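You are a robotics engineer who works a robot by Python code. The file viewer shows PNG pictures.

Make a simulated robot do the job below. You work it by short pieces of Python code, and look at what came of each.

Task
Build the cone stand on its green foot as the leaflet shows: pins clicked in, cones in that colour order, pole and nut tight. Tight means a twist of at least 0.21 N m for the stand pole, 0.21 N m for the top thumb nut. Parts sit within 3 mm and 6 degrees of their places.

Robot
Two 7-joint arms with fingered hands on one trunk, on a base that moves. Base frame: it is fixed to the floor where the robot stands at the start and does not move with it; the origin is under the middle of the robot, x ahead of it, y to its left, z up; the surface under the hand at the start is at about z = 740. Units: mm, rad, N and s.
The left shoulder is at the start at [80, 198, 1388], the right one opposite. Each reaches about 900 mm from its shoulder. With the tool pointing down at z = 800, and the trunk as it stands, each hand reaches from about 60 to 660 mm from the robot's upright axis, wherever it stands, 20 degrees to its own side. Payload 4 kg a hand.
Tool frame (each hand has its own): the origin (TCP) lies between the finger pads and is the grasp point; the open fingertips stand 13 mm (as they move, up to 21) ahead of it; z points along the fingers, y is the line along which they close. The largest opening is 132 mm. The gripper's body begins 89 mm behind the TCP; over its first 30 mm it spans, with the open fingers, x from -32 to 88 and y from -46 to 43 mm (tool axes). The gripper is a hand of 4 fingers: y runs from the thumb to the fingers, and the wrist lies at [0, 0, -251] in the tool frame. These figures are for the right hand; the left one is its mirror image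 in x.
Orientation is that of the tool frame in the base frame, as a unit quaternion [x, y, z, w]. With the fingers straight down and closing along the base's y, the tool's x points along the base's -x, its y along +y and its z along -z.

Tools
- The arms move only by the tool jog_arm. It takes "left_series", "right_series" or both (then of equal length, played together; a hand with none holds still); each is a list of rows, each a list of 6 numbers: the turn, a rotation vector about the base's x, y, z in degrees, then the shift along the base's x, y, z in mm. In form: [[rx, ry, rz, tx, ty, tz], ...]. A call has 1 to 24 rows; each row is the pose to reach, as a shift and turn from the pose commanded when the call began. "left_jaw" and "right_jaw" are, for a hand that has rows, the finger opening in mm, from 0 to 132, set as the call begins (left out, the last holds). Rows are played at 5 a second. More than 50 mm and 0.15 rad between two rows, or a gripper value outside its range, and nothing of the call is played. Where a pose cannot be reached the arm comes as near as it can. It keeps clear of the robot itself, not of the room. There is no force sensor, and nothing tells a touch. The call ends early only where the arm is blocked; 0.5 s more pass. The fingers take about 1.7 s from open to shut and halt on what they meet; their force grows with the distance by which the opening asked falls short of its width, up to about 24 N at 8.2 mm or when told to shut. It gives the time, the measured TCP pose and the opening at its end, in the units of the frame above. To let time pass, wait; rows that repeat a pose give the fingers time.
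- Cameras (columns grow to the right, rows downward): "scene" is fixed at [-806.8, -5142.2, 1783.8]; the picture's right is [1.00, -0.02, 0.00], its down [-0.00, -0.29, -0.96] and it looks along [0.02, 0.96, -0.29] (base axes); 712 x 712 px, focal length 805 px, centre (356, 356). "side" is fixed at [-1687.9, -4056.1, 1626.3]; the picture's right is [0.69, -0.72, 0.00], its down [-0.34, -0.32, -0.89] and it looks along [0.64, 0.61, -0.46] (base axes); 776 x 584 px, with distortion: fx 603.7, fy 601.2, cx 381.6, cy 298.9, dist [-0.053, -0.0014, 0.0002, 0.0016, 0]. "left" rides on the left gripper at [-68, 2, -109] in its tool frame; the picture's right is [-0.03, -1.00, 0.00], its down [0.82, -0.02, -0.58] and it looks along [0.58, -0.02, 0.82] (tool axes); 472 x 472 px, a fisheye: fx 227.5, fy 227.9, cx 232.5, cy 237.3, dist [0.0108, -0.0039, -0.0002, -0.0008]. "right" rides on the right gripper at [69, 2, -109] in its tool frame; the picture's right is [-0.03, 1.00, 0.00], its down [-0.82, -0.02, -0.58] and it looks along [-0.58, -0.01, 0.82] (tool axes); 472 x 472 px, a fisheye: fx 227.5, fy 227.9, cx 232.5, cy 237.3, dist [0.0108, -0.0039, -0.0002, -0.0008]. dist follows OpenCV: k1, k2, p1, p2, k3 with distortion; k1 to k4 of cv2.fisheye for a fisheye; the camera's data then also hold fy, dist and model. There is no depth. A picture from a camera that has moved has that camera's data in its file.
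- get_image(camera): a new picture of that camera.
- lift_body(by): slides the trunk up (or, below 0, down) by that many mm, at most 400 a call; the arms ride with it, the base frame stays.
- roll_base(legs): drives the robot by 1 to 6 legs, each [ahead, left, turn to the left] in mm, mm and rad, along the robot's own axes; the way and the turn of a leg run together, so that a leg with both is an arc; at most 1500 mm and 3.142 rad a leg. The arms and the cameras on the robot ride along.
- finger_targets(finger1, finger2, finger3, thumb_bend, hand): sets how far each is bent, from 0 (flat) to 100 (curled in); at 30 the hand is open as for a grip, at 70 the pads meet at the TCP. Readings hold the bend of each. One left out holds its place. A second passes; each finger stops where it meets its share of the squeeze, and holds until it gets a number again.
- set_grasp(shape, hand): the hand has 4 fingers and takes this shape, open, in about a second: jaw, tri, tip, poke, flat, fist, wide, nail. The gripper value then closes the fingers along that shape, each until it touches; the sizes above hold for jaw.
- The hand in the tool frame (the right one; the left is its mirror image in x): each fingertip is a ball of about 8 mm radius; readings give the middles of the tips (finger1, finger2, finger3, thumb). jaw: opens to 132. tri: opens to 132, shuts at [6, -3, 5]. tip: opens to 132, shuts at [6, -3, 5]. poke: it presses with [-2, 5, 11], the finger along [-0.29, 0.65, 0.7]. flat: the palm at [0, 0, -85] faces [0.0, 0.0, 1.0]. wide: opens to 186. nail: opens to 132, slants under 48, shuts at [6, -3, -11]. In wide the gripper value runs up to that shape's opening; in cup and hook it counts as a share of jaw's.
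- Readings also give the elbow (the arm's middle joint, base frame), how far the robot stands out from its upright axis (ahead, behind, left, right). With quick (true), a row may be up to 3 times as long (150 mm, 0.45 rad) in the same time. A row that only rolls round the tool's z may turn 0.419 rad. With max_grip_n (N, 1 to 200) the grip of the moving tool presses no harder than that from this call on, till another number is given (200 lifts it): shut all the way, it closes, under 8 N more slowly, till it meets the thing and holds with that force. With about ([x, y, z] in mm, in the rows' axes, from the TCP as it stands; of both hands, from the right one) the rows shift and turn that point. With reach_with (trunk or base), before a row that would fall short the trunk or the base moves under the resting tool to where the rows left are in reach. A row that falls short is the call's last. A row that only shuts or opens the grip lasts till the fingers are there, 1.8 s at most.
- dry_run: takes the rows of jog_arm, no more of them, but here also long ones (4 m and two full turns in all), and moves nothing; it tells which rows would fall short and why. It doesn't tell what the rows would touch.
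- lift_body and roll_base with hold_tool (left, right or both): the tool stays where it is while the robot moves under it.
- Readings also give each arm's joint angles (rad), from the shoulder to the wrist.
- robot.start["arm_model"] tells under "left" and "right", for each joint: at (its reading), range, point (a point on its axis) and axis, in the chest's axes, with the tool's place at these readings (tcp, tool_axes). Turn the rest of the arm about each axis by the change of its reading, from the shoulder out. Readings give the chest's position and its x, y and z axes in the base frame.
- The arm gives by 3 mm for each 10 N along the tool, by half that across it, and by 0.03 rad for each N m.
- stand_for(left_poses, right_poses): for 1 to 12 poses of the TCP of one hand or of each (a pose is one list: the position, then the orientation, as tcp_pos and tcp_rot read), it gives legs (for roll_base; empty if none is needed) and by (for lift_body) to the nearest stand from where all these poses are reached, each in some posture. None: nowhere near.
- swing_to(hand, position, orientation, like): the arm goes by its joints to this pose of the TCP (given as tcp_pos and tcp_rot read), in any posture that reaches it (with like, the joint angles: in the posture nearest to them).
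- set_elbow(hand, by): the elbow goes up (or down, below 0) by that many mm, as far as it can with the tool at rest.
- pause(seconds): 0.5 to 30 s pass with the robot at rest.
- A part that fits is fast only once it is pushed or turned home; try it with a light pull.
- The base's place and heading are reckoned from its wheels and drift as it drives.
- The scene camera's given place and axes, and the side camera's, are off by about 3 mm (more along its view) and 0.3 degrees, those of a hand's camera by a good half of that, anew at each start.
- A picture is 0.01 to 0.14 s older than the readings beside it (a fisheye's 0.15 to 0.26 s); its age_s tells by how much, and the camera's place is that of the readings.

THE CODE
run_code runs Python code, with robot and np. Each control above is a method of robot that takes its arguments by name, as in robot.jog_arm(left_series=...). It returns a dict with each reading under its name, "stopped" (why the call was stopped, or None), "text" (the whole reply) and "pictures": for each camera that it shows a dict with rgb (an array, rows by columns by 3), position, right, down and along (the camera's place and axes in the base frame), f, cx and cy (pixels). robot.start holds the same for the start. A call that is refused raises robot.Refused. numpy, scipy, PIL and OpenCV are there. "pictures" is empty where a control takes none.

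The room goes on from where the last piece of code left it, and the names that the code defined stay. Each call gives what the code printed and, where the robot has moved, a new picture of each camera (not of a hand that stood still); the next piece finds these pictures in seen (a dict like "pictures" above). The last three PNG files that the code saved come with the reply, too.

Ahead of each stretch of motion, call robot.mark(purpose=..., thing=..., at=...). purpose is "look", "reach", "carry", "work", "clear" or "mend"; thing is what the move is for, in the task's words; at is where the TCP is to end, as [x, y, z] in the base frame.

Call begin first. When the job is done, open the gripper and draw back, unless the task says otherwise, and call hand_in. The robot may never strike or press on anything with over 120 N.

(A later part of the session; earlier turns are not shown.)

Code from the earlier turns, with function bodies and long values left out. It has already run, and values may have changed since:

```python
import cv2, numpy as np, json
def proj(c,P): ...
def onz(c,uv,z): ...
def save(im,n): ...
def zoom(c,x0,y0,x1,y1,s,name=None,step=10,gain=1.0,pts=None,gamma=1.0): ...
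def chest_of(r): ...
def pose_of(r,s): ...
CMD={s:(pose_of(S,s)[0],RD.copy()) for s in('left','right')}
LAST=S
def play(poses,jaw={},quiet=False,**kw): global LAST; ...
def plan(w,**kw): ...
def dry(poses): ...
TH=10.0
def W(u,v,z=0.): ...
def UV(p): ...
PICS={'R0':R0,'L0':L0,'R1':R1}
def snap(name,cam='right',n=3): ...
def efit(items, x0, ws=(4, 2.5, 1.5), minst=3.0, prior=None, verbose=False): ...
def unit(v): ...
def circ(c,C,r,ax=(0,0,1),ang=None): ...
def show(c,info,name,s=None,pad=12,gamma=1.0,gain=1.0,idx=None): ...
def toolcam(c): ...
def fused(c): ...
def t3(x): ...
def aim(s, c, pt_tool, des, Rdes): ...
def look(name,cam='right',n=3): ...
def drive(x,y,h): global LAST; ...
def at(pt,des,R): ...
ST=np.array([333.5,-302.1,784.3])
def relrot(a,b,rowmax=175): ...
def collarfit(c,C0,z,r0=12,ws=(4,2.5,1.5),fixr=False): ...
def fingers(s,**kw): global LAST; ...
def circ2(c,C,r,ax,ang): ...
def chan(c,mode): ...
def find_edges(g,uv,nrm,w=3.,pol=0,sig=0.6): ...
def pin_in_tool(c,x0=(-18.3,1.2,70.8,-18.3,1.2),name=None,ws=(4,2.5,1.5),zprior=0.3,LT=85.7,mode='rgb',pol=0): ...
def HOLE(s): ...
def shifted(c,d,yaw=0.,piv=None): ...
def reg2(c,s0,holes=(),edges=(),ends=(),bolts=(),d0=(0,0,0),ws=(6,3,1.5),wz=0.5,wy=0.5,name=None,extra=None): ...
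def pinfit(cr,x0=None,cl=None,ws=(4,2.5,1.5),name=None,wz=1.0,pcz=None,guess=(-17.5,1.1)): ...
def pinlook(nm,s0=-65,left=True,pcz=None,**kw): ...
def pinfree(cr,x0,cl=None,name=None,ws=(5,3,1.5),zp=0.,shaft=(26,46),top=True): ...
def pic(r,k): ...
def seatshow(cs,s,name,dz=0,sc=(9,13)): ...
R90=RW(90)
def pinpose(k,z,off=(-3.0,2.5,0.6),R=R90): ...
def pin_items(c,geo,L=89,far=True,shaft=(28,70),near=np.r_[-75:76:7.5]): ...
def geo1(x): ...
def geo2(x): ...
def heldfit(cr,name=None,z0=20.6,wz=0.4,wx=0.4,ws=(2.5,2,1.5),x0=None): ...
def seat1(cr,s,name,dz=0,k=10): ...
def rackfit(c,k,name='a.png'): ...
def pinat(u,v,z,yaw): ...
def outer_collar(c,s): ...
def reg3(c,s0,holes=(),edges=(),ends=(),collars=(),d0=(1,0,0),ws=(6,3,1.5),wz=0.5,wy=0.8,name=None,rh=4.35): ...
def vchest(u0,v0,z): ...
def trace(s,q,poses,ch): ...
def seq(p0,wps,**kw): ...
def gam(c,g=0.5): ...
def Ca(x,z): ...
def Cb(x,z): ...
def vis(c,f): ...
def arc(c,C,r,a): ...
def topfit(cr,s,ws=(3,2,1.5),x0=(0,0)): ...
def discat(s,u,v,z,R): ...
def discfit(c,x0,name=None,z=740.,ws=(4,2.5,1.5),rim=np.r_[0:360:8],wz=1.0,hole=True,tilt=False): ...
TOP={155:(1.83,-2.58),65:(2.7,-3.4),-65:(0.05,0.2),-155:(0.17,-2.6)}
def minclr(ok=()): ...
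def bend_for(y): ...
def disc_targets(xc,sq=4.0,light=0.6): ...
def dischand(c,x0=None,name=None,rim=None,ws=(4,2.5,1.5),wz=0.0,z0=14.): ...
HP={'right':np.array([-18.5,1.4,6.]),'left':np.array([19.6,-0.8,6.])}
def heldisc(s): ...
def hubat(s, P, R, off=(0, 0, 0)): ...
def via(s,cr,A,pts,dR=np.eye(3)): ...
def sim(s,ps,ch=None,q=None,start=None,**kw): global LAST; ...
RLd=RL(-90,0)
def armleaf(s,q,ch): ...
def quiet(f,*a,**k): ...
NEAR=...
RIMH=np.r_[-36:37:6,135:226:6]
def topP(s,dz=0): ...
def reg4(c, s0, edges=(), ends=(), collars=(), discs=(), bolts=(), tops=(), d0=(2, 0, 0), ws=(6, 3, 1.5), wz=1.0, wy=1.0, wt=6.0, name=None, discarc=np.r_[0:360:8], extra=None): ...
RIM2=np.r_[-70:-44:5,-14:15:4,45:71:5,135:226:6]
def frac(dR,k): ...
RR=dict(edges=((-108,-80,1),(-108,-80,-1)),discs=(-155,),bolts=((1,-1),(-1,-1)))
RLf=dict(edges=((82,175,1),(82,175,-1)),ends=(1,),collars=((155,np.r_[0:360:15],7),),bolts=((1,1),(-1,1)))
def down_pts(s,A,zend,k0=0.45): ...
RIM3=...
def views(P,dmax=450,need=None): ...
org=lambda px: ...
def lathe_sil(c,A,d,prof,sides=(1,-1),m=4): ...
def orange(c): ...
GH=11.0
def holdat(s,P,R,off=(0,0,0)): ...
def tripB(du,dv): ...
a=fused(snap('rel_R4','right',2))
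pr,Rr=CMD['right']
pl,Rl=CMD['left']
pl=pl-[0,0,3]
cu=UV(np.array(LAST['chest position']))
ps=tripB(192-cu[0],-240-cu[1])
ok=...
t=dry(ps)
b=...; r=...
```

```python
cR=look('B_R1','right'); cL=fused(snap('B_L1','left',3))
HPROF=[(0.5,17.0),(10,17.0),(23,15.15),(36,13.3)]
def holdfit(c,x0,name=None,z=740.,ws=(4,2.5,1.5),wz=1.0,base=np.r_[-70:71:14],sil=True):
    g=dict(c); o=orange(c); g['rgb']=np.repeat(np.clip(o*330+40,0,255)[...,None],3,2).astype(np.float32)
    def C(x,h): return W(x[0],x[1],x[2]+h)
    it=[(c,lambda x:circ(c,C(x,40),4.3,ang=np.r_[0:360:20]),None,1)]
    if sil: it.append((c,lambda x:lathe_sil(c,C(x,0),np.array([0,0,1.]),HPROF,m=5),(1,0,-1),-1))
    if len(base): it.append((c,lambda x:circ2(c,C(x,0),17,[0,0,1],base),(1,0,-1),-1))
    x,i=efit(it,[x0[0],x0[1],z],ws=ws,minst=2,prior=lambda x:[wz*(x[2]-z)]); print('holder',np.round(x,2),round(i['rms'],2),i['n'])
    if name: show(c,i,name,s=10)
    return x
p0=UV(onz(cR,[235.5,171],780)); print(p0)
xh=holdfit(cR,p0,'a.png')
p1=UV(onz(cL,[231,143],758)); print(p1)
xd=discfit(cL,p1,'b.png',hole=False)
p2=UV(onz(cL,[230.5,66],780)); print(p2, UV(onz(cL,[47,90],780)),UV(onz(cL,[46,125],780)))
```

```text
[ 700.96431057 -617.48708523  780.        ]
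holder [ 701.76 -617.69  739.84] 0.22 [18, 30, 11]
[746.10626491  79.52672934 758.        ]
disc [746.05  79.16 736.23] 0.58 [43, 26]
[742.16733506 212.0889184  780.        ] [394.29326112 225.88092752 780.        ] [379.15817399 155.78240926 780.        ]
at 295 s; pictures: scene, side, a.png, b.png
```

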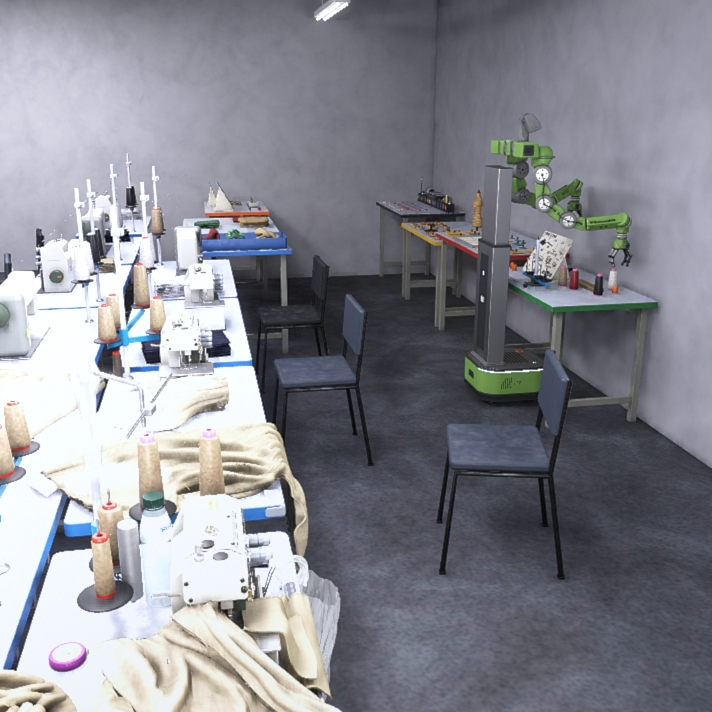

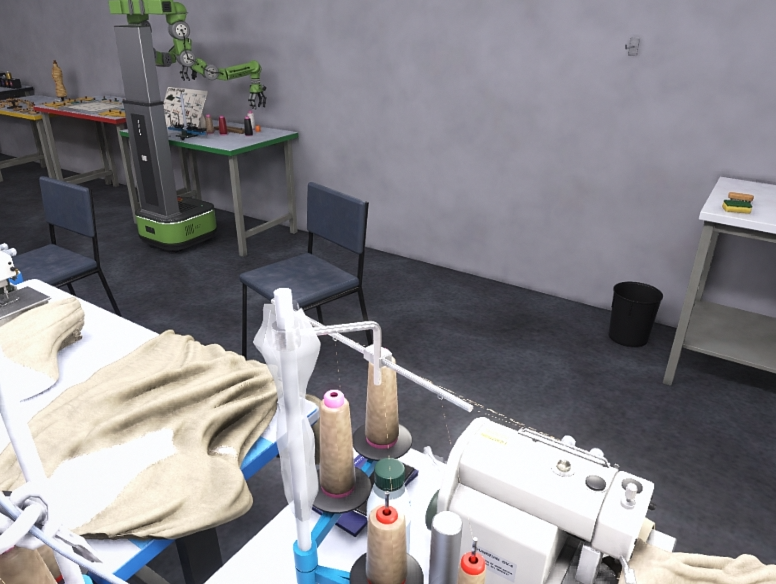

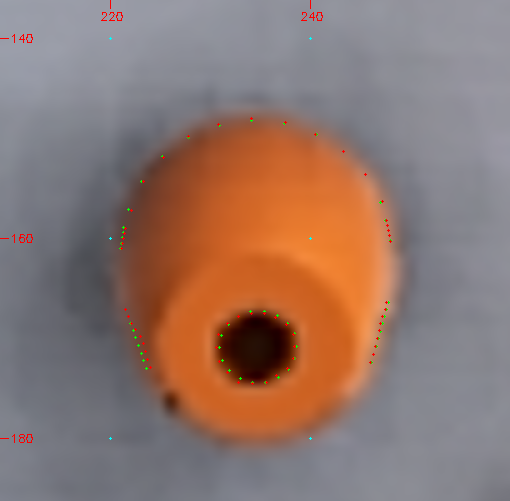

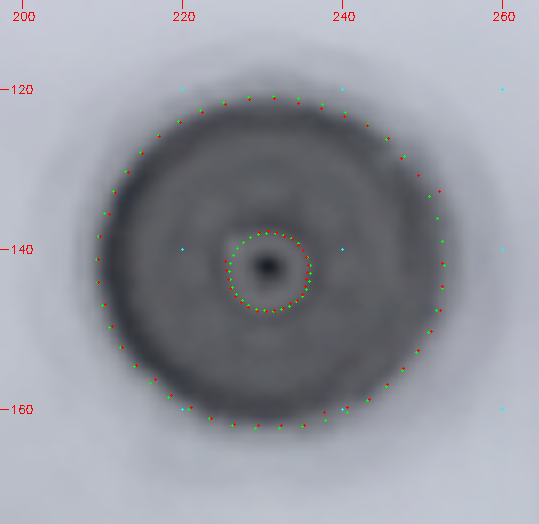

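```python
def errs(s): return pose_of(LAST,s)[0]-CMD[s][0]
print(UV(errs('left')),UV(errs('right')))
PH=W(xh[0],xh[1],740); PD=W(xd[0],xd[1],740)
gl=hubat('left',PD,RLd,(-4,2,2.5)); gr=holdat('right',PH,R90,(-3,1,-1.5))
wl=[(gl[0]+[0,0,120],RLd),(gl[0]+[0,0,15],RLd)]; wr=[(gr[0]+[0,0,90],R90),(gr[0]+[0,0,22],R90)]
ps=plan({'left':wl,'right':wr},step=40); ok=True
for s in ps:
    q,g=sim(s,ps[s],gap=66); ok&=(g>3 and minclr(('table',))>8)
    if s=='left': print('armleaf',armleaf('left',q,chest_of(LAST)))
t=dry(ps); print(t[:30],ok)
if ok and t.startswith('every row'):
    r=play(ps)
    cR=look('B_R2','right'); cL=fused(snap('B_L2','left',3))
    xh=holdfit(cR,xh,'a.png',base=np.r_[-50:51:10]); xd=discfit(cL,xd,'b.png',rim=np.r_[-60:61:6,150:211:6])
    print(UV(cR['tp']),UV(cL['tp']))
```

```text
[ 3.18319973 -3.84001257 -2.6       ] [ 2.1445079  -3.43008105  0.4       ]
left body gap [142, 144, 147, 152, 159, 170, 186, 197]
rows 8 clear: [('hand/table', 24, 7), ('arm/leaf', 30, 7), ('hand/wall', 33, 0), ('arm/wall', 63, 0), ('hand/hL3', 82, 7), ('hand/leaf', 84, 7)]
qmin [ 0.29  0.21  0.05  0.61  2.11  1.46 -1.32  0.01] qmax [ 0.3   0.56  0.8   0.98  2.72  2.56 -0.71  0.04] end [ 0.3   0.56  0.05  0.61  2.72  1.46 -0.71  0.03]
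armleaf 29.397287932062795
right body gap [132, 136, 141, 146, 153, 160, 169, 174]
rows 8 clear: [('hand/table', 24, 7), ('hand/white', 42, 7), ('hand/rack3', 53, 7), ('hand/black', 60, 7), ('hand/wall', 75, 0), ('arm/wall', 105, 0)]
qmin [ 0.41  0.15  0.21  0.65  2.45  1.51 -1.11  0.  ] qmax [ 0.43  0.41  0.61  0.92  2.7   2.06 -0.87  0.02] end [ 0.43  0.41  0.21  0.65  2.7   1.51 -0.87  0.01]
every row is in reach
left fin True
t 297.8 stopped None {}
left p [716.7 225.  775.7] err [ 4.2 -2.9 -1.3] rot err deg [ 0.09 -0.07 -0.02] gap 66.3 q [0.293, 0.571, 0.026, 0.639, 2.723, 1.459, -0.71] elbow [466.0, 99.6, 1163.0]
right p [ 801.8 -506.1  777.2] err [ 2.  -2.1  0.7] rot err deg [ 0.09 -0.07 -0.02] gap 67.6 q [0.431, 0.4, 0.215, 0.67, 2.698, 1.522, -0.878] elbow [527.7, -433.2, 1153.2]
chest [231.7, -202.9, 1422.5] base [223.5, -203.9, 0.171]
holder [ 700.3  -618.28  740.8 ] 0.19 [18, 30, 11]
disc [745.02  78.97 740.31] 0.35 [30, 30, 24]
[ 701.91985096 -637.5577949   777.78112676] [744.67327637  97.4414836  776.66983685]
at 298 s; pictures: scene, right, left, side, a.png, b.png
```

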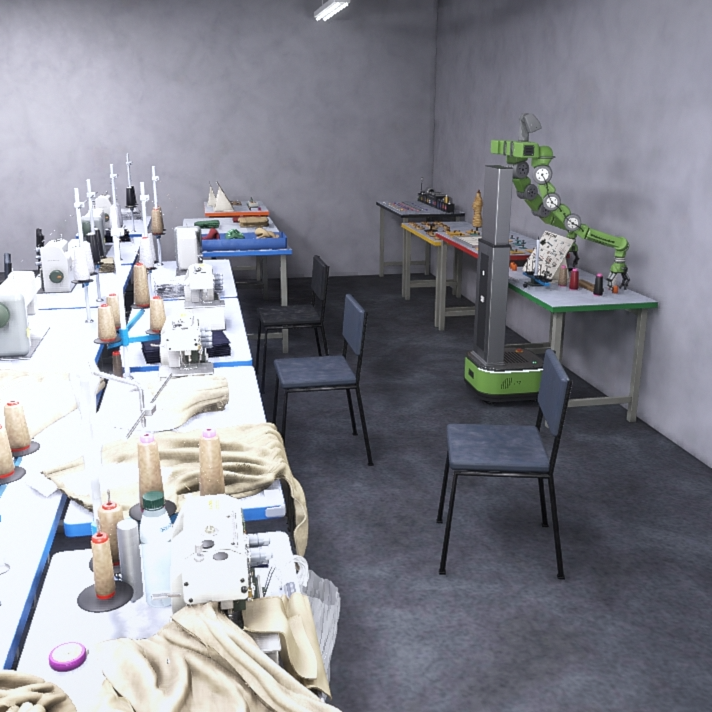

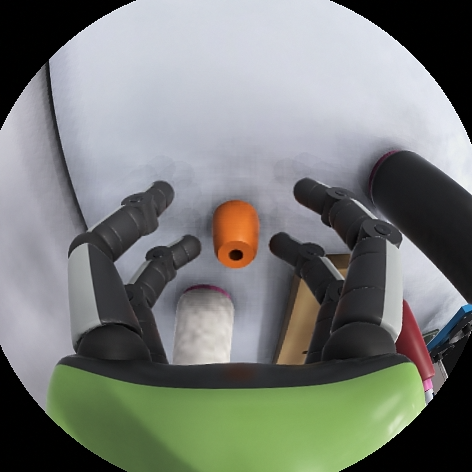

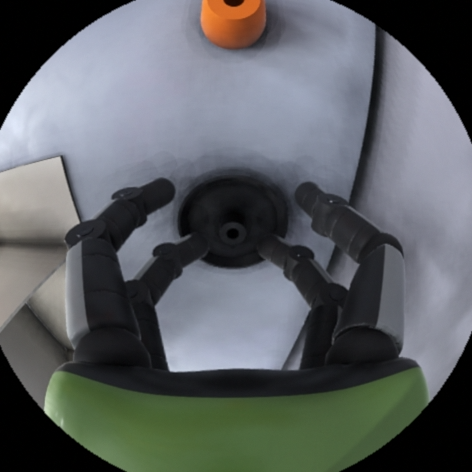

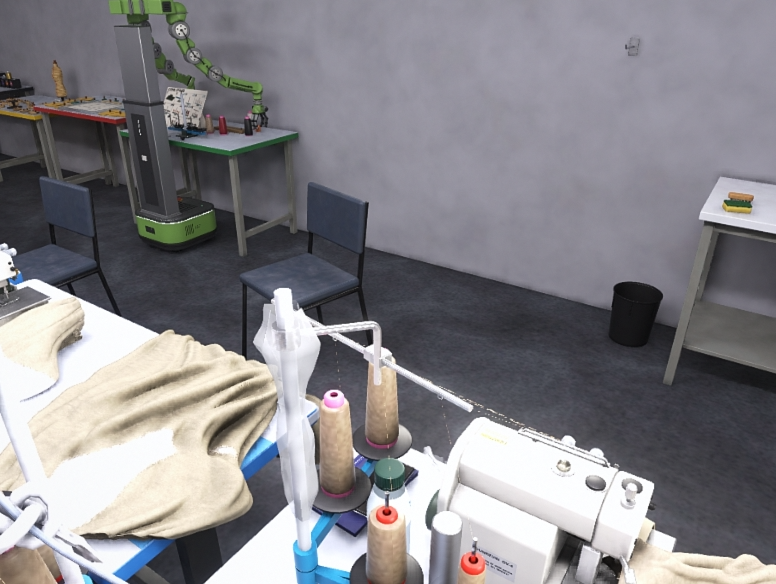

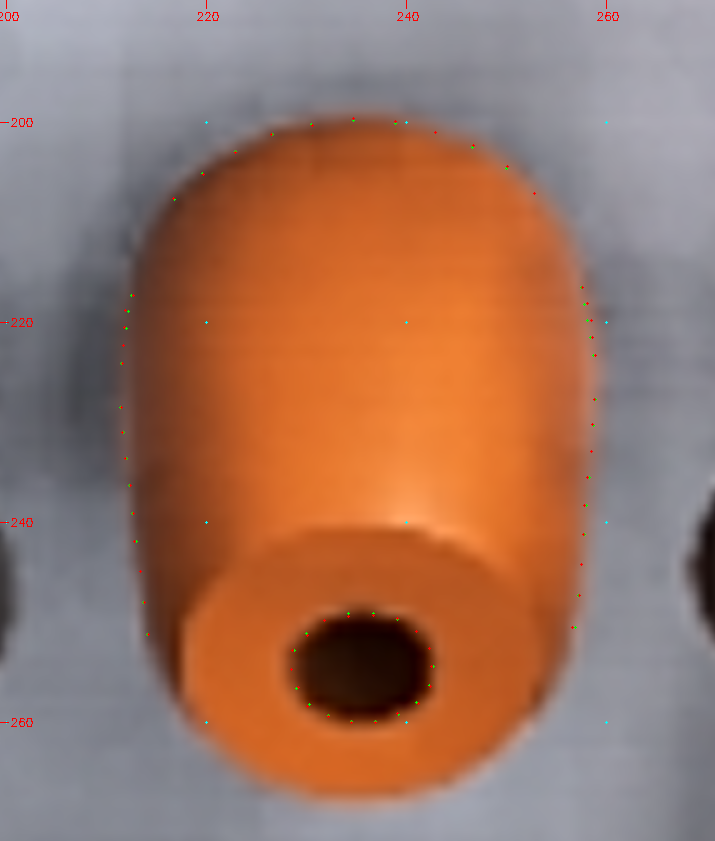

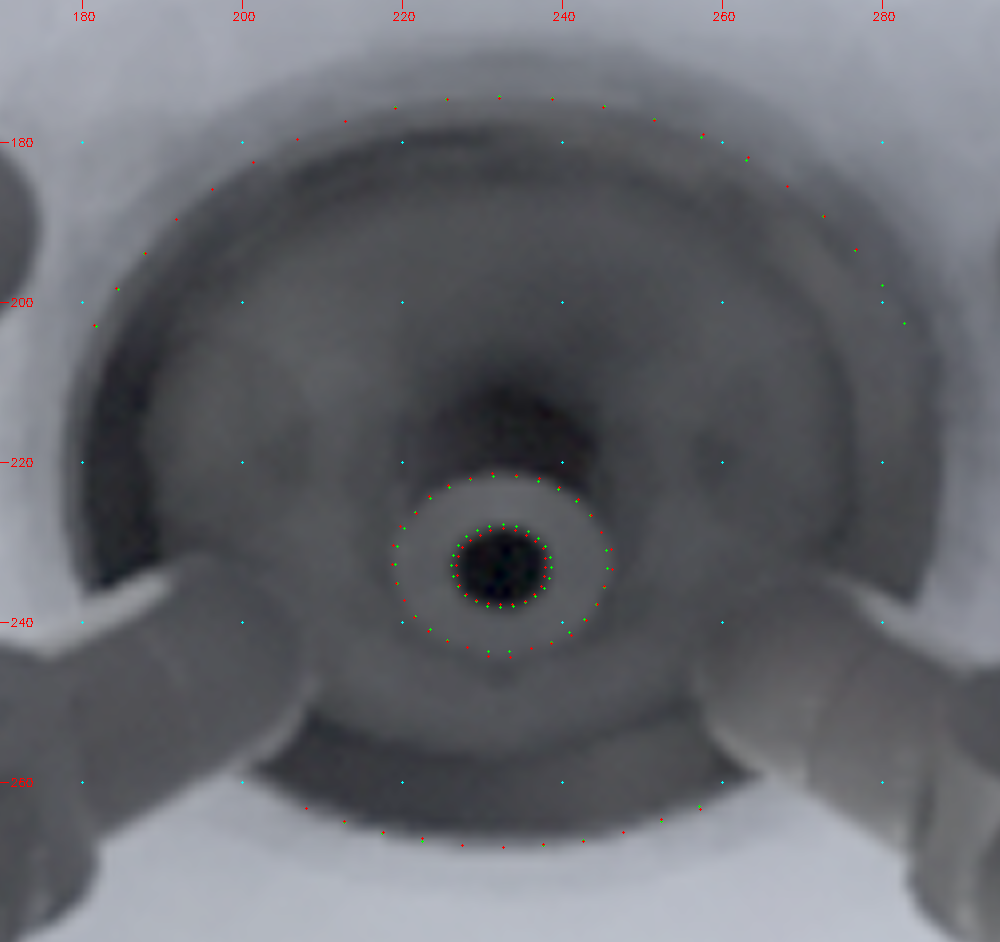

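```python
HPh={s:np.array([HP[s][0],HP[s][1],5+GH]) for s in HP}
gl=aim('left',cL,HP['left']+[0,0,14.2],W(*xd),RLd); gr=aim('right',cR,HPh['right'],W(*xh),R90)
print(UV(gl[0]-CMD['left'][0]),UV(gr[0]-CMD['right'][0]))
ps=plan({'left':[gl],'right':[gr]},step=12); r=play(ps)
cR=look('B_R3','right'); cL=fused(snap('B_L3','left',3))
xh2=holdfit(cR,xh,'a.png',base=np.r_[-50:51:10],wz=0.3); xd2=discfit(cL,xd,'b.png',rim=np.r_[-60:61:6,150:211:6],wz=0.3)
print('in tool',np.round(cR['tR'].T@(W(*xh2)-cR['tp']),2),HPh['right'],np.round(cL['tR'].T@(W(*xd2)-cL['tp']),2),HP['left'])
```

```text
[ -0.45129442   1.13283874 -16.15720634] [ -0.22119519   0.77563084 -20.97755997]
t 299.8 stopped None {}
left p [716.  226.3 759.9] err [ 4.2 -2.7 -0.9] rot err deg [ 0.07 -0.16 -0.02] gap 66.3 q [0.297, 0.667, -0.058, 0.525, 2.768, 1.332, -0.668] elbow [480.3, 109.5, 1175.1]
right p [ 801.9 -506.   756. ] err [ 2.4 -2.8  0.5] rot err deg [ 0.15 -0.13 -0.08] gap 67.6 q [0.431, 0.492, 0.115, 0.578, 2.745, 1.396, -0.831] elbow [536.1, -437.7, 1157.9]
chest [231.8, -202.9, 1422.5] base [223.5, -203.9, 0.171]
holder [ 701.11 -617.33  741.27] 0.17 [18, 30, 11]
disc [745.25  78.2  740.48] 0.41 [23, 29, 24]
in tool [-18.71   1.73  15.2 ] [-18.5   1.4  16. ] [19.99 -1.06 18.9 ] [19.6 -0.8  6. ]
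at 300 s; pictures: scene, right, left, side, a.png, b.png
```

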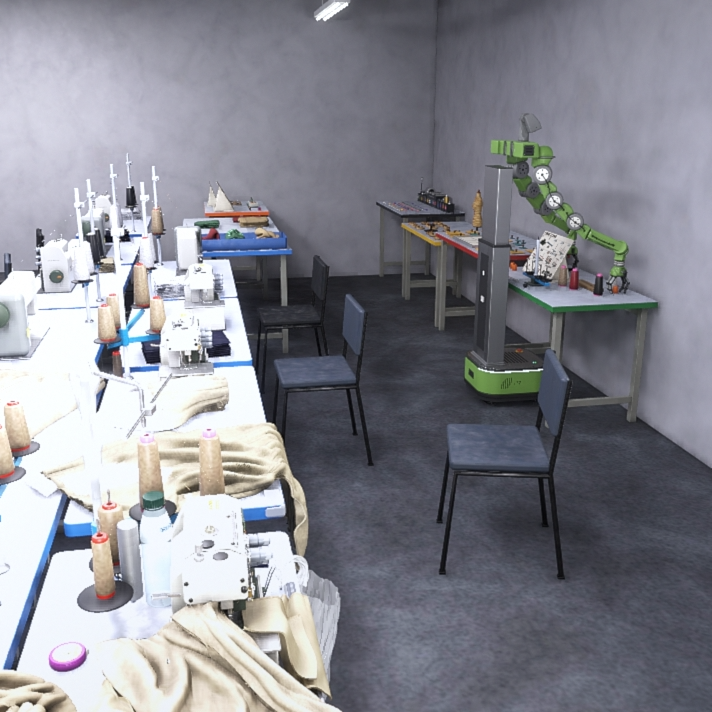

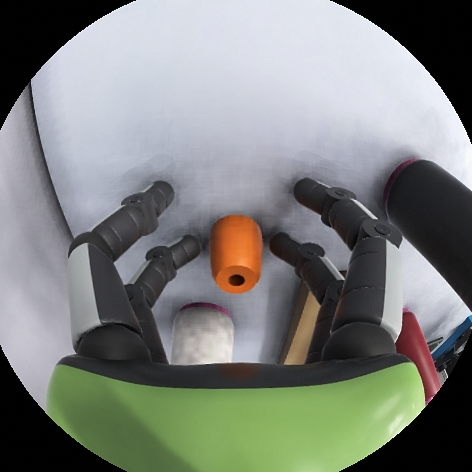

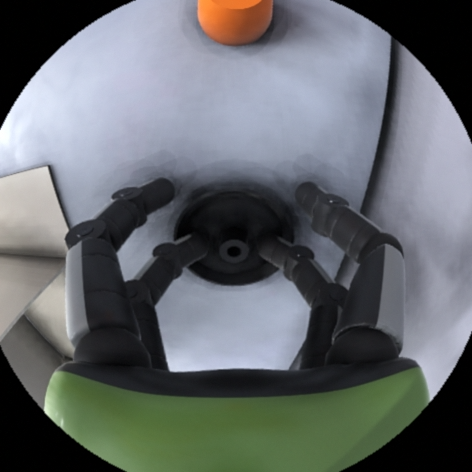

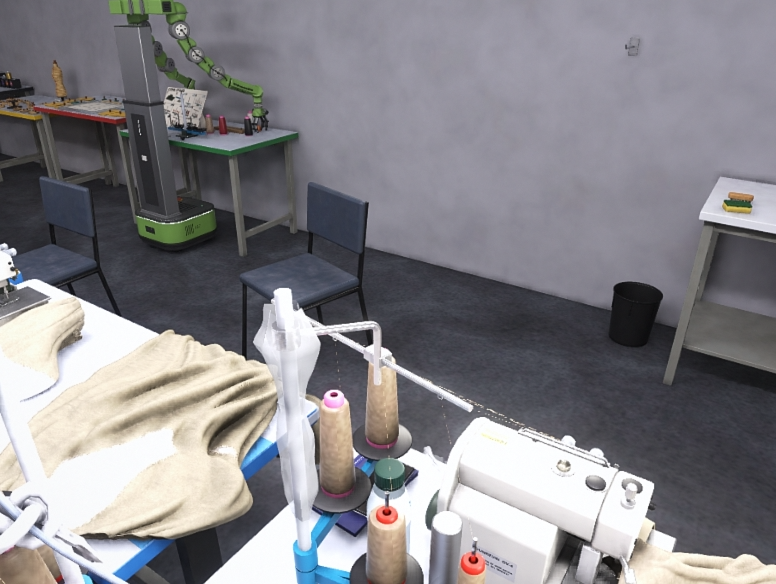

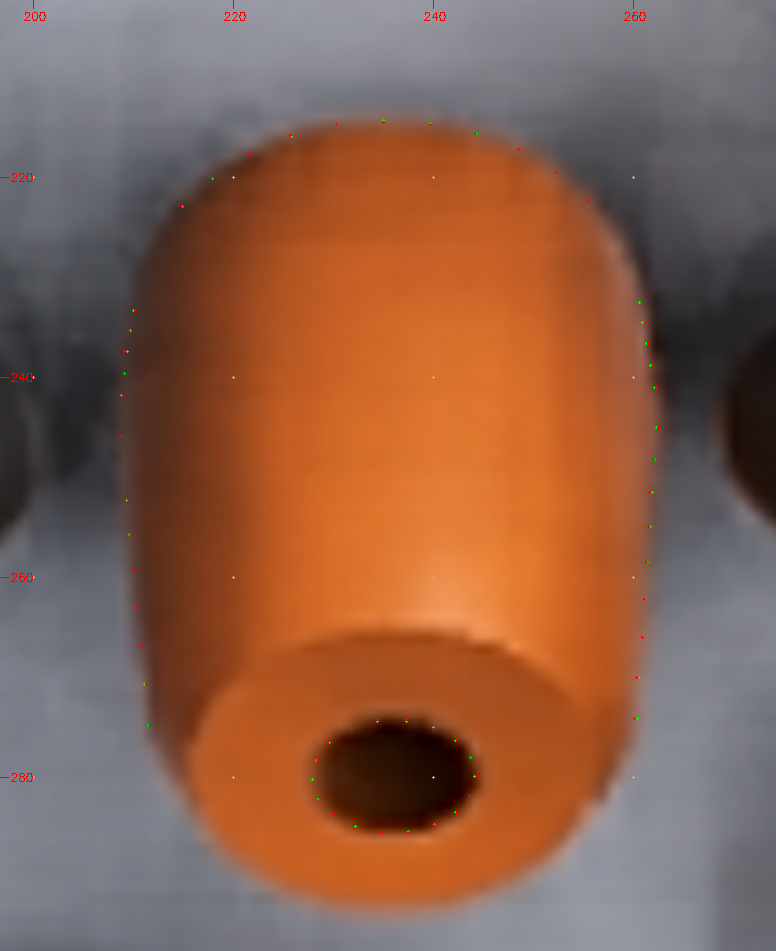

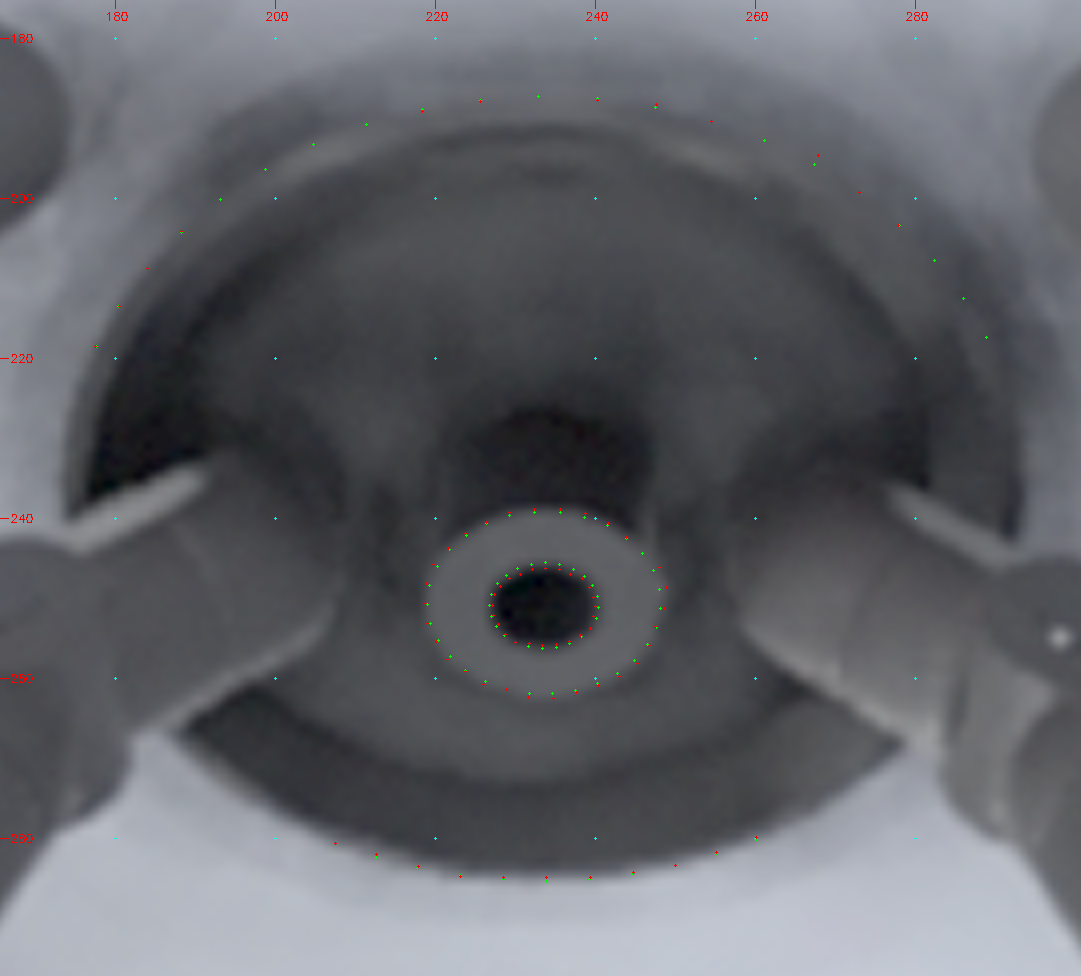

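```python
fingers('left',finger2=67.3,finger3=67.3)
fingers('right',finger2=62.5,finger3=62.5)
def holdhand(c,x0=None,name=None,ws=(4,2.5,1.5),base=np.r_[-50:51:10],wz=0.0,z0=16.,prof=HPROF,topface=False):
    g=toolcam(c); s=c['side']
    def geo(x): return np.array(x[:3]),unit([x[3],x[4],-57.3])
    it=[(g,lambda x:circ2(g,geo(x)[0]+40*geo(x)[1],4.3,geo(x)[1],np.r_[0:360:20]),None,1),
        (g,lambda x:lathe_sil(g,geo(x)[0],geo(x)[1],prof,m=5),(1,0,-1),-1),
        (g,lambda x:circ2(g,geo(x)[0],17,geo(x)[1],base),(1,0,-1),-1),
        (g,lambda x:circ2(g,geo(x)[0]+40*geo(x)[1],11.5,geo(x)[1],np.r_[130:231:10]),(1,0,-1),-1)]
    if x0 is None: x0=[HP[s][0],HP[s][1],z0,0,0]
    x,i=efit(it,x0,ws=ws,minst=2.0,prior=lambda x:[wz*(x[2]-z0),.02*x[3],.02*x[4]]); print('holder in tool',np.round(x,2).tolist(),'rms',round(i['rms'],2),i['n'])
    if name: show(g,i,name,s=10)
    A,d=geo(x); return c['tp']+c['tR']@A,c['tR']@d,x
A0,d0_,x0_=holdhand(cR,name=None,prof=HPROF[1:])
cR=fused(snap('B_R4','right',3)); cL=fused(snap('B_L4','left',3))
A,d,xH=holdhand(cR,name='a.png',prof=[(16,16.15),(26,14.72),(36,13.3)])
print(RIMH,RIM2,RIM3)
```

```text
t 302.3 tips [[-18.1, 40.8, 5.2], [17.9, 13.9, 6.2], [18.2, -13.4, 6.2], [-17.5, -41.6, 5.1]] [50.0, 66.0, 66.0, 50.0] None
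t 303.4 tips [[18.8, 41.3, 6.3], [-17.5, 22.0, 5.8], [-18.7, -22.7, 5.3], [19.6, -40.8, 5.6]] [50.0, 61.0, 61.0, 50.0] None
holder in tool [-19.13, 1.63, 16.24, -0.62, 0.11] rms 0.28 [18, 20, 11, 11]
holder in tool [-18.34, 1.1, 16.28, -0.52, -0.21] rms 0.27 [18, 20, 11, 11]
[-36 -30 -24 -18 -12  -6   0   6  12  18  24  30  36 135 141 147 153 159
 165 171 177 183 189 195 201 207 213 219 225] [-70 -65 -60 -55 -50 -45 -14 -10  -6  -2   2   6  10  14  45  50  55  60
  65  70 135 141 147 153 159 165 171 177 183 189 195 201 207 213 219 225] [-70 -65 -60 -55 -50 -45 -40 -35 -30 -25 -20 -15 -10  -5   0   5  10  15
  20  25  30  35  40  45  50  55  60  65  70 135 141 147 153 159 165 195
 201 207 213 219 225]
at 303 s; pictures: scene, side, a.png
```

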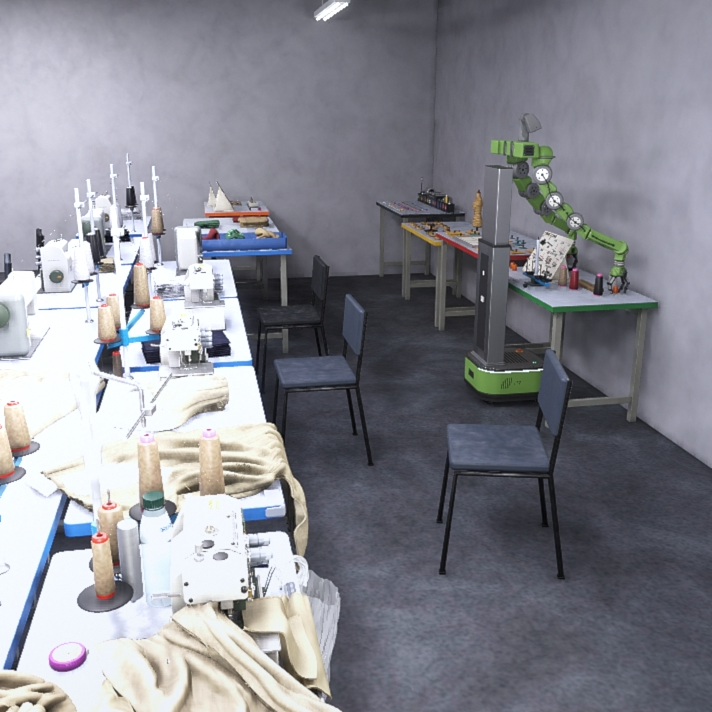

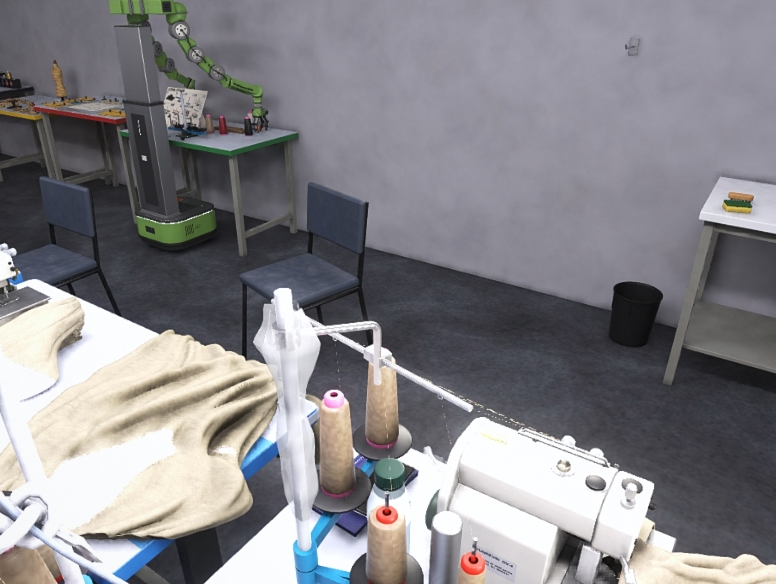

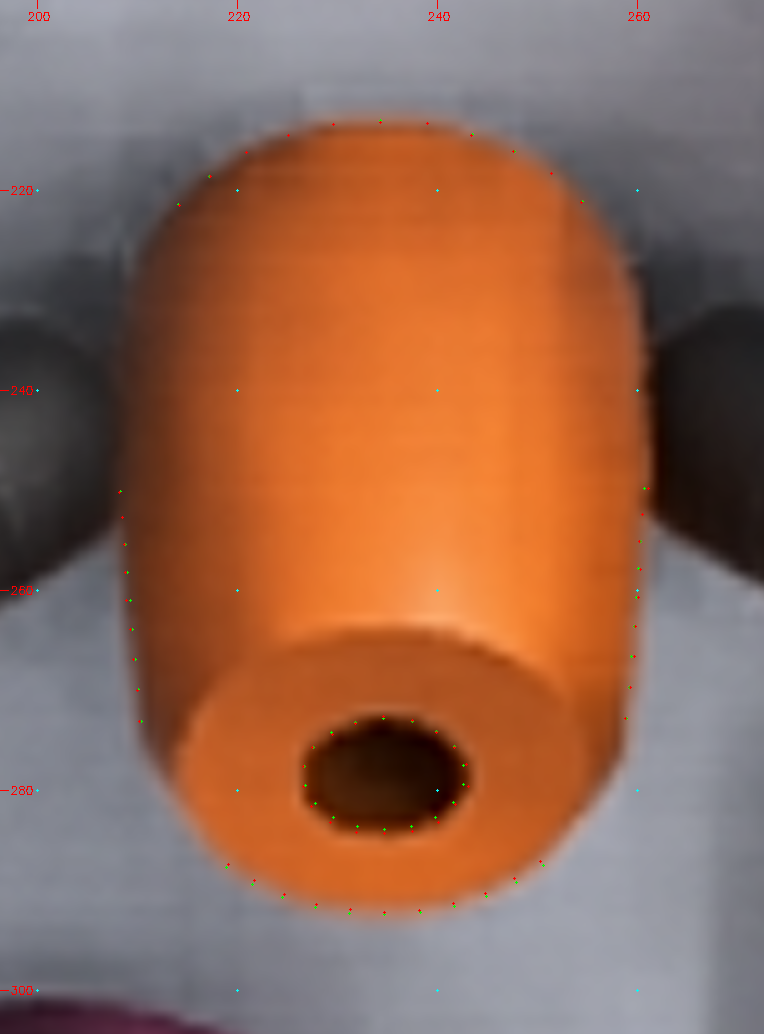

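```python
def heldhold(s):
    x,y,_=HP[s]; return np.array([(x,y,z,r) for z,r in((4,17),(-8,15),(-14,13))]+[(x+11*np.cos(a),y+11*np.sin(a),11,6) for a in np.radians(np.arange(0,360,45))])
pr,Rr=CMD['right']; pl,Rl=CMD['left']
wl=[(pl+[0,0,40],Rl),(W(742,95,1057),Rl)]; wr=[(pr+[0,0,40],Rr),(W(698,-630,918),Rr)]
ps=plan({'left':wl,'right':wr},step=41); ok=True
for s in ps:
    q,g=sim(s,ps[s],gap=66,held=heldisc(s) if s=='left' else heldhold(s)); ok&=(g>3 and minclr(('table',))>8)
t=dry(ps); print(t[:30],ok,RR,RLf)
if ok and t.startswith('every row'):
    robot.mark(purpose='carry',thing='last black disc to the outer left pin, orange holder to the inner right pin',at=(HOLE(155)+[0,0,130]).tolist())
    r=play(ps)
    print(r['left_fingertips'],r['right_fingertips'])
    if not r['stopped'] and r['left_tcp_pos'][2]>1050:
        b=W(*NEAR); drive(b[0],b[1],np.radians(TH))
        print([np.round(UV(pose_of(LAST,s)[0]),1) for s in('left','right')])
```

```text
left body gap [196, 177, 165, 157, 150, 145, 141, 138, 137]
rows 9 clear: [('held/table', 8, 0), ('hand/table', 14, 0), ('arm/leaf', 30, 0), ('hand/wall', 35, 8), ('arm/wall', 65, 8), ('held/wall', 68, 8)]
qmin [ 0.29  0.18  0.04  0.65  2.05  1.49 -1.38  0.01] qmax [ 0.3   0.56  0.94  0.99  2.71  2.64 -0.73  0.04] end [ 0.29  0.18  0.94  0.86  2.05  2.64 -1.38  0.01]
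right body gap [180, 168, 159, 151, 144, 138, 133, 129, 127]
rows 9 clear: [('held/table', -2, 0), ('hand/table', 6, 0), ('hand/white', 38, 0), ('held/white', 50, 6), ('hand/rack3', 50, 0), ('hand/black', 60, 3)]
qmin [ 0.42  0.12  0.16  0.62  2.41  1.46 -1.15  0.  ] qmax [ 0.42  0.45  0.66  0.94  2.72  2.13 -0.85  0.02] end [ 0.42  0.12  0.66  0.94  2.41  2.13 -1.15  0.  ]
every row is in reach
left fin True {'edges': ((-108, -80, 1), (-108, -80, -1)), 'discs': (-155,), 'bolts': ((1, -1), (-1, -1))} {'edges': ((82, 175, 1), (82, 175, -1)), 'ends': (1,), 'collars': ((155, array([  0,  15,  30,  45,  60,  75,  90, 105, 120, 135, 150, 165, 180,
       195, 210, 225, 240, 255, 270, 285, 300, 315, 330, 345]), 7),), 'bolts': ((1, 1), (-1, 1))}
t 305.7 stopped None {}
left p [ 718.   219.9 1056.5] err [ 3.8 -2.5 -0.5] rot err deg [ 0.07 -0.16  0.07] gap 66.3 q [0.281, 0.19, 0.899, 0.92, 2.016, 2.674, -1.403] elbow [451.9, 90.2, 1209.7]
right p [ 799.4 -500.6  919.6] err [ 2.6 -1.4  1.6] rot err deg [ 0.15 -0.13 -0.08] gap 67.6 q [0.422, 0.115, 0.654, 0.953, 2.409, 2.131, -1.159] elbow [496.0, -426.8, 1162.6]
chest [231.7, -203.8, 1423.3] base [223.5, -203.9, 0.171]
[[-18.1, 40.8, 5.2], [17.9, 13.9, 6.2], [18.2, -13.4, 6.2], [-17.5, -41.6, 5.1]] [[18.8, 41.3, 6.3], [-17.5, 22.0, 5.8], [-18.7, -22.7, 5.3], [19.6, -40.8, 5.6]]
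t 307.7 stopped None {}
left p [ 595.4  134.  1057.1] err [ 4.6 -2.4  0.9] rot err deg [ 0.23 -0.15 -0.03] gap 66.3 q [0.281, 0.195, 0.895, 0.916, 2.016, 2.674, -1.403] elbow [331.0, 8.7, 1213.1]
right p [ 675.8 -585.6  919.8] err [ 2.4 -0.3  2.6] rot err deg [ 0.16 -0.29 -0.08] gap 67.6 q [0.422, 0.117, 0.654, 0.951, 2.407, 2.131, -1.159] elbow [378.8, -508.2, 1160.3]
chest [108.3, -289.9, 1422.5] base [111.7, -289.2, 0.17]
chest UV [  56.3 -304.3 1422.5]
[array([ 609.6,   28.6, 1057.1]), array([ 563.8, -694.1,  919.8])]
at 308 s; pictures: scene, right, left, side
```

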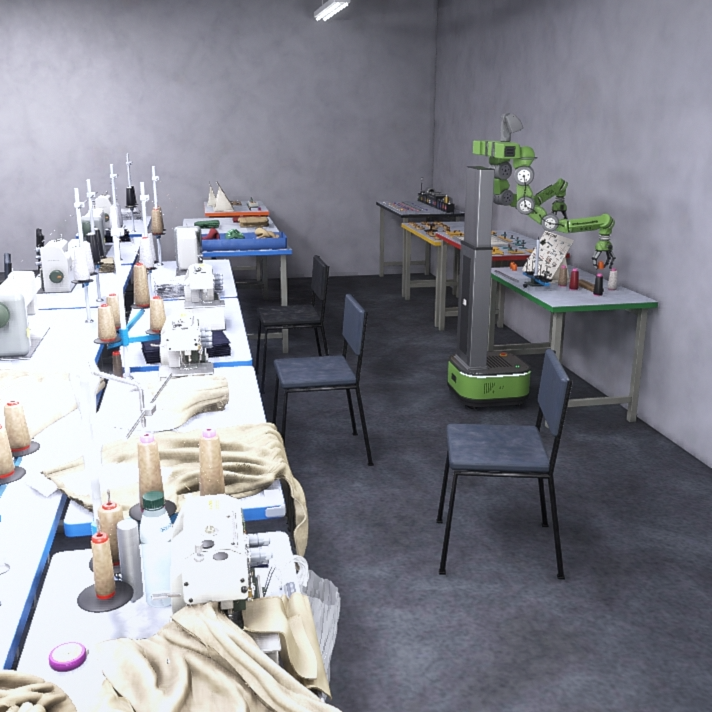

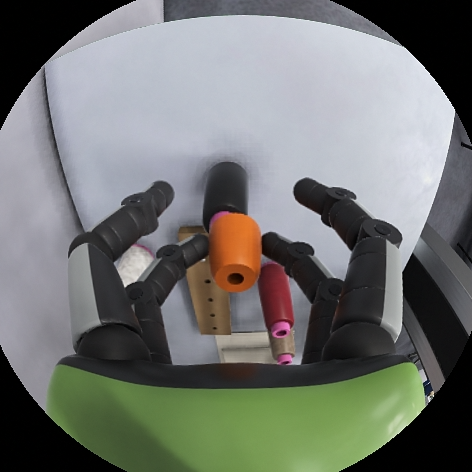

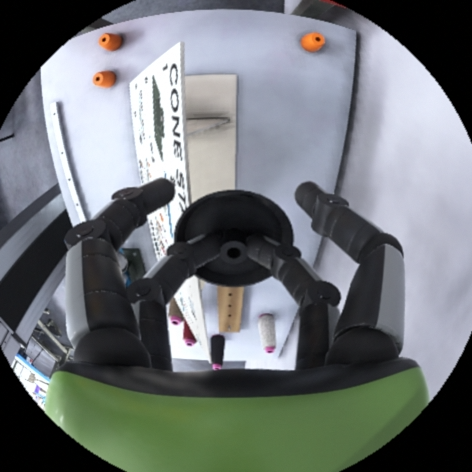

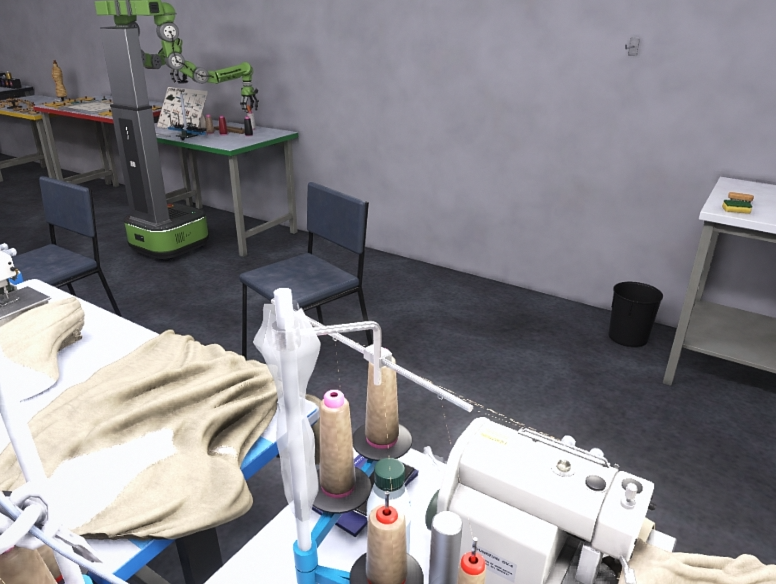

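```python
cL=fused(snap('B_L5','left',3)); cR=fused(snap('B_R5','right',3))
A,d,xH=holdhand(cR,name=None,prof=[(16,16.15),(26,14.72),(36,13.3)],base=np.r_[-50:-19:10,20:51:10])
A,d,xD=dischand(cL,[HP['left'][0],HP['left'][1],19.5,0,0],rim=RIM3)
a=fused(PICS['rel_R4']); b=fused(PICS['rel_L3'])
qa=reg4(a,-65,edges=((-112,-104,1),(-112,-104,-1)),discs=(-155,),bolts=((1,1),(-1,1)),name='a.png',d0=(2,0,0))
qb=reg4(b,65,edges=((108,175,1),(108,175,-1)),ends=(1,),collars=((155,np.r_[0:360:15],7),),bolts=((1,-1),(-1,-1)),name='b.png',d0=(3,0,0))
ims=[]
for q,ss in((qa,(-65,-155)),(qb,(65,155))):
    for s in ss:
        m=proj(q,HOLE(s)+[0,0,95.4]); w=30 if abs(s)>100 else 18
        pts=np.vstack([circ(q,HOLE(s)+[0,0,95.4],2.4)[0],circ(q,HOLE(s)+[0,0,93.8],4)[0]])
        ims.append(zoom(q,m[0]-w,m[1]-w,m[0]+w,m[1]+w,210/w,step=10,pts=pts,gamma=.8)[:415,:415])
save(np.hstack(ims),'c.png')
```

```text
holder in tool [-18.35, 1.33, 17.06, -1.3, -0.08] rms 0.3 [18, 19, 8, 11]
disc in tool [21.38, -1.04, 19.25, 0.22, 0.12] rms 0.43 [41, 28, 24, 13]
reg right [0.21, -1.08, -0.15, 0.26, -0.18, -0.0] rms 0.3 [8, 41, 24]
reg left [1.0, -1.64, 1.39, 0.18, 0.06, -0.13] rms 0.3 [48, 14, 22]
at 308 s; pictures: a.png, b.png, c.png
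```

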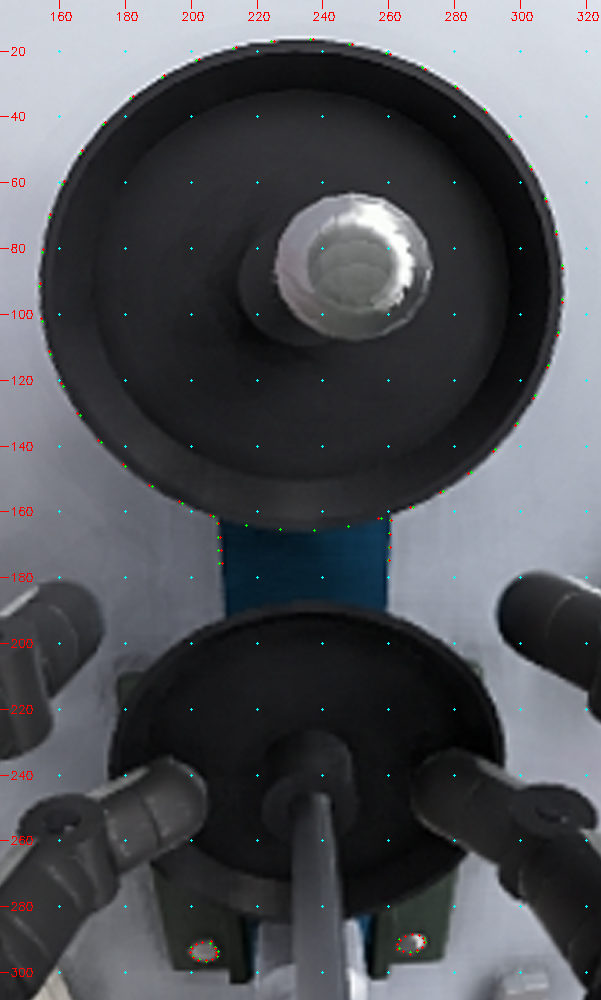

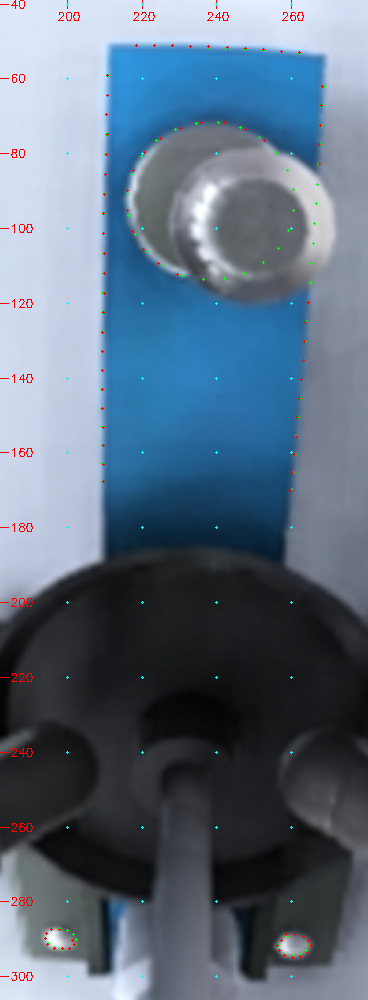

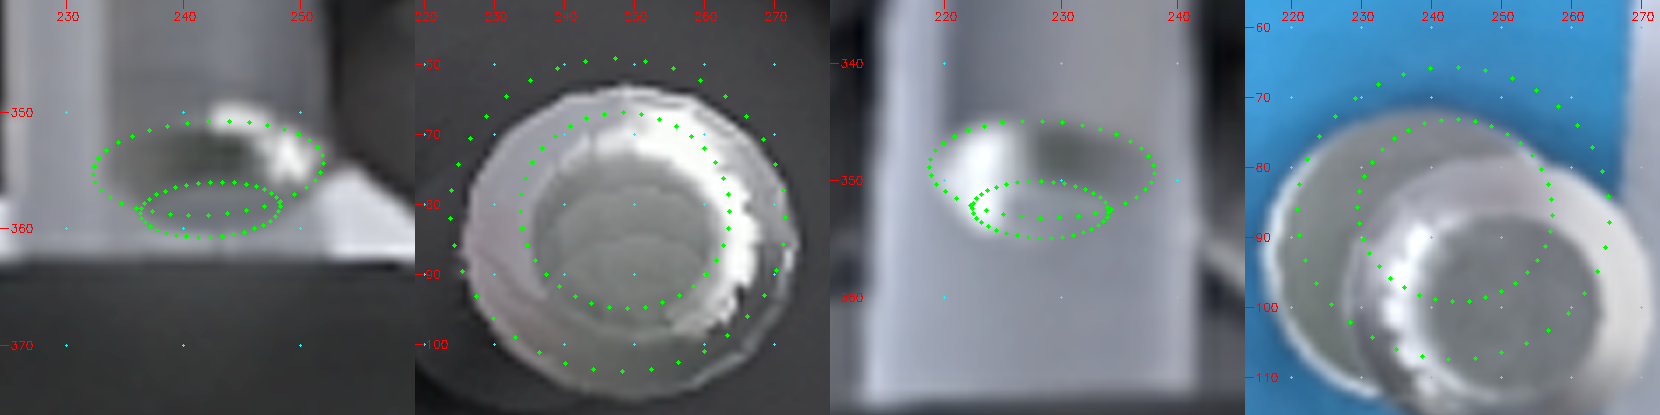

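```python
for q,s,m in((qa,-155,(250,85.3)),(qb,155,(250.6,100)),(qa,-65,(242.2,357.6)),(qb,65,(228.2,352.8))):
    o=UV(onz(q,m,ST[2]+95.4)-HOLE(s)); print(s,np.round(o,2))
    TOP[s]=(round(float(o[0]),2),round(float(o[1]),2)) if abs(s)>100 else (round(float(o[0]),2),round(float(o[1])*0.5,2))
print(TOP)
print(UV(errs('left')),UV(errs('right')))
gl=at(xD[:3],topP(155,13),RLd); gl=(gl[0]+W(-4,2,2.5),RLd)
gr=at(xH[:3],topP(-65,13),R90); gr=(gr[0]+W(-3.5,0,-2.5),R90)
wl=[(W(500,-45,1050),RLd),(W(420,-100,975),RLd),(gl[0]+W(15,0,22),RLd),gl]; wr=[(W(430,-430,925),R90),(gr[0]+W(20,-8,12),R90),gr]
ps=plan({'left':wl,'right':wr},step=41); ok=True
for s in ps:
    q,g=sim(s,ps[s],gap=66,held=heldisc(s) if s=='left' else heldhold(s)); ok&=(g>3 and minclr(('table','held/p'))>8)
t=dry(ps); print(t[:30],ok)
if ok and t.startswith('every row'):
    r=play(ps)
    cR=look('B_R6','right'); cL=fused(snap('B_L6','left',3))
    save(np.hstack([zoom(cL,130,60,340,330,4,step=20,gamma=.7),zoom(cR,130,60,340,330,4,step=20,gamma=.7)]),'a.png')
```

```text
-155 [-0.19  0.75 95.4 ]
155 [ 1.34 -2.49 95.4 ]
-65 [ 5.00e-02 -8.60e-01  9.54e+01]
65 [-1.00e-02 -2.30e-01  9.54e+01]
{155: (1.34, -2.49), 65: (-0.01, -0.11), -65: (0.05, -0.43), -155: (-0.19, 0.75)}
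[ 4.13288171 -3.1162394   0.9       ] [ 2.28275699 -0.74087985  2.6       ]
left body gap [123, 93, 64, 38, 24, 13, 6, 10, 17, 24, 25]
rows 11 clear: [('held/p155', 14, 10), ('held/leaf', 25, 2), ('hand/leaf', 31, 2), ('hand/p155', 35, 10), ('held/p65', 51, 10), ('hand/p65', 92, 10)]
qmin [-0.1  -0.74  0.57  0.94  1.87  2.29 -1.46  0.01] qmax [ 0.27  0.1   1.27  1.98  2.31  2.84 -0.73  0.03] end [-0.1  -0.74  0.57  1.98  2.31  2.29 -0.73  0.01]
right body gap [115, 93, 73, 54, 37, 25, 31, 46, 58, 71, 76]
rows 11 clear: [('held/p-65', 6, 10), ('hand/pole', 22, 10), ('hand/p-65', 28, 9), ('held/black', 29, 1), ('held/red', 35, 5), ('held/pole', 37, 10)]
qmin [-0.53 -0.71  0.69  1.01  2.27  2.16 -1.14  0.01] qmax [ 0.39  0.04  0.83  1.81  2.39  2.35 -0.28  0.02] end [-0.53 -0.71  0.69  1.81  2.34  2.25 -0.28  0.01]
every row is in reach
left fin True
t 311.0 stopped None {}
left p [355.3 -67.6 914.1] err [ 5.9 -1.  -0.3] rot err deg [ 0.09 -0.07 -0.02] gap 66.3 q [-0.112, -0.695, 0.513, 2.014, 2.293, 2.311, -0.733] elbow [53.0, -85.4, 1120.3]
right p [ 395.2 -322.8  909.7] err [ 3.  -0.1  2.4] rot err deg [ 0.09 -0.07 -0.02] gap 67.6 q [-0.525, -0.719, 0.698, 1.82, 2.33, 2.253, -0.288] elbow [160.1, -517.9, 1128.7]
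chest [108.3, -288.0, 1422.3] base [112.0, -289.1, 0.17]
at 311 s; pictures: scene, right, left, side, a.png
```

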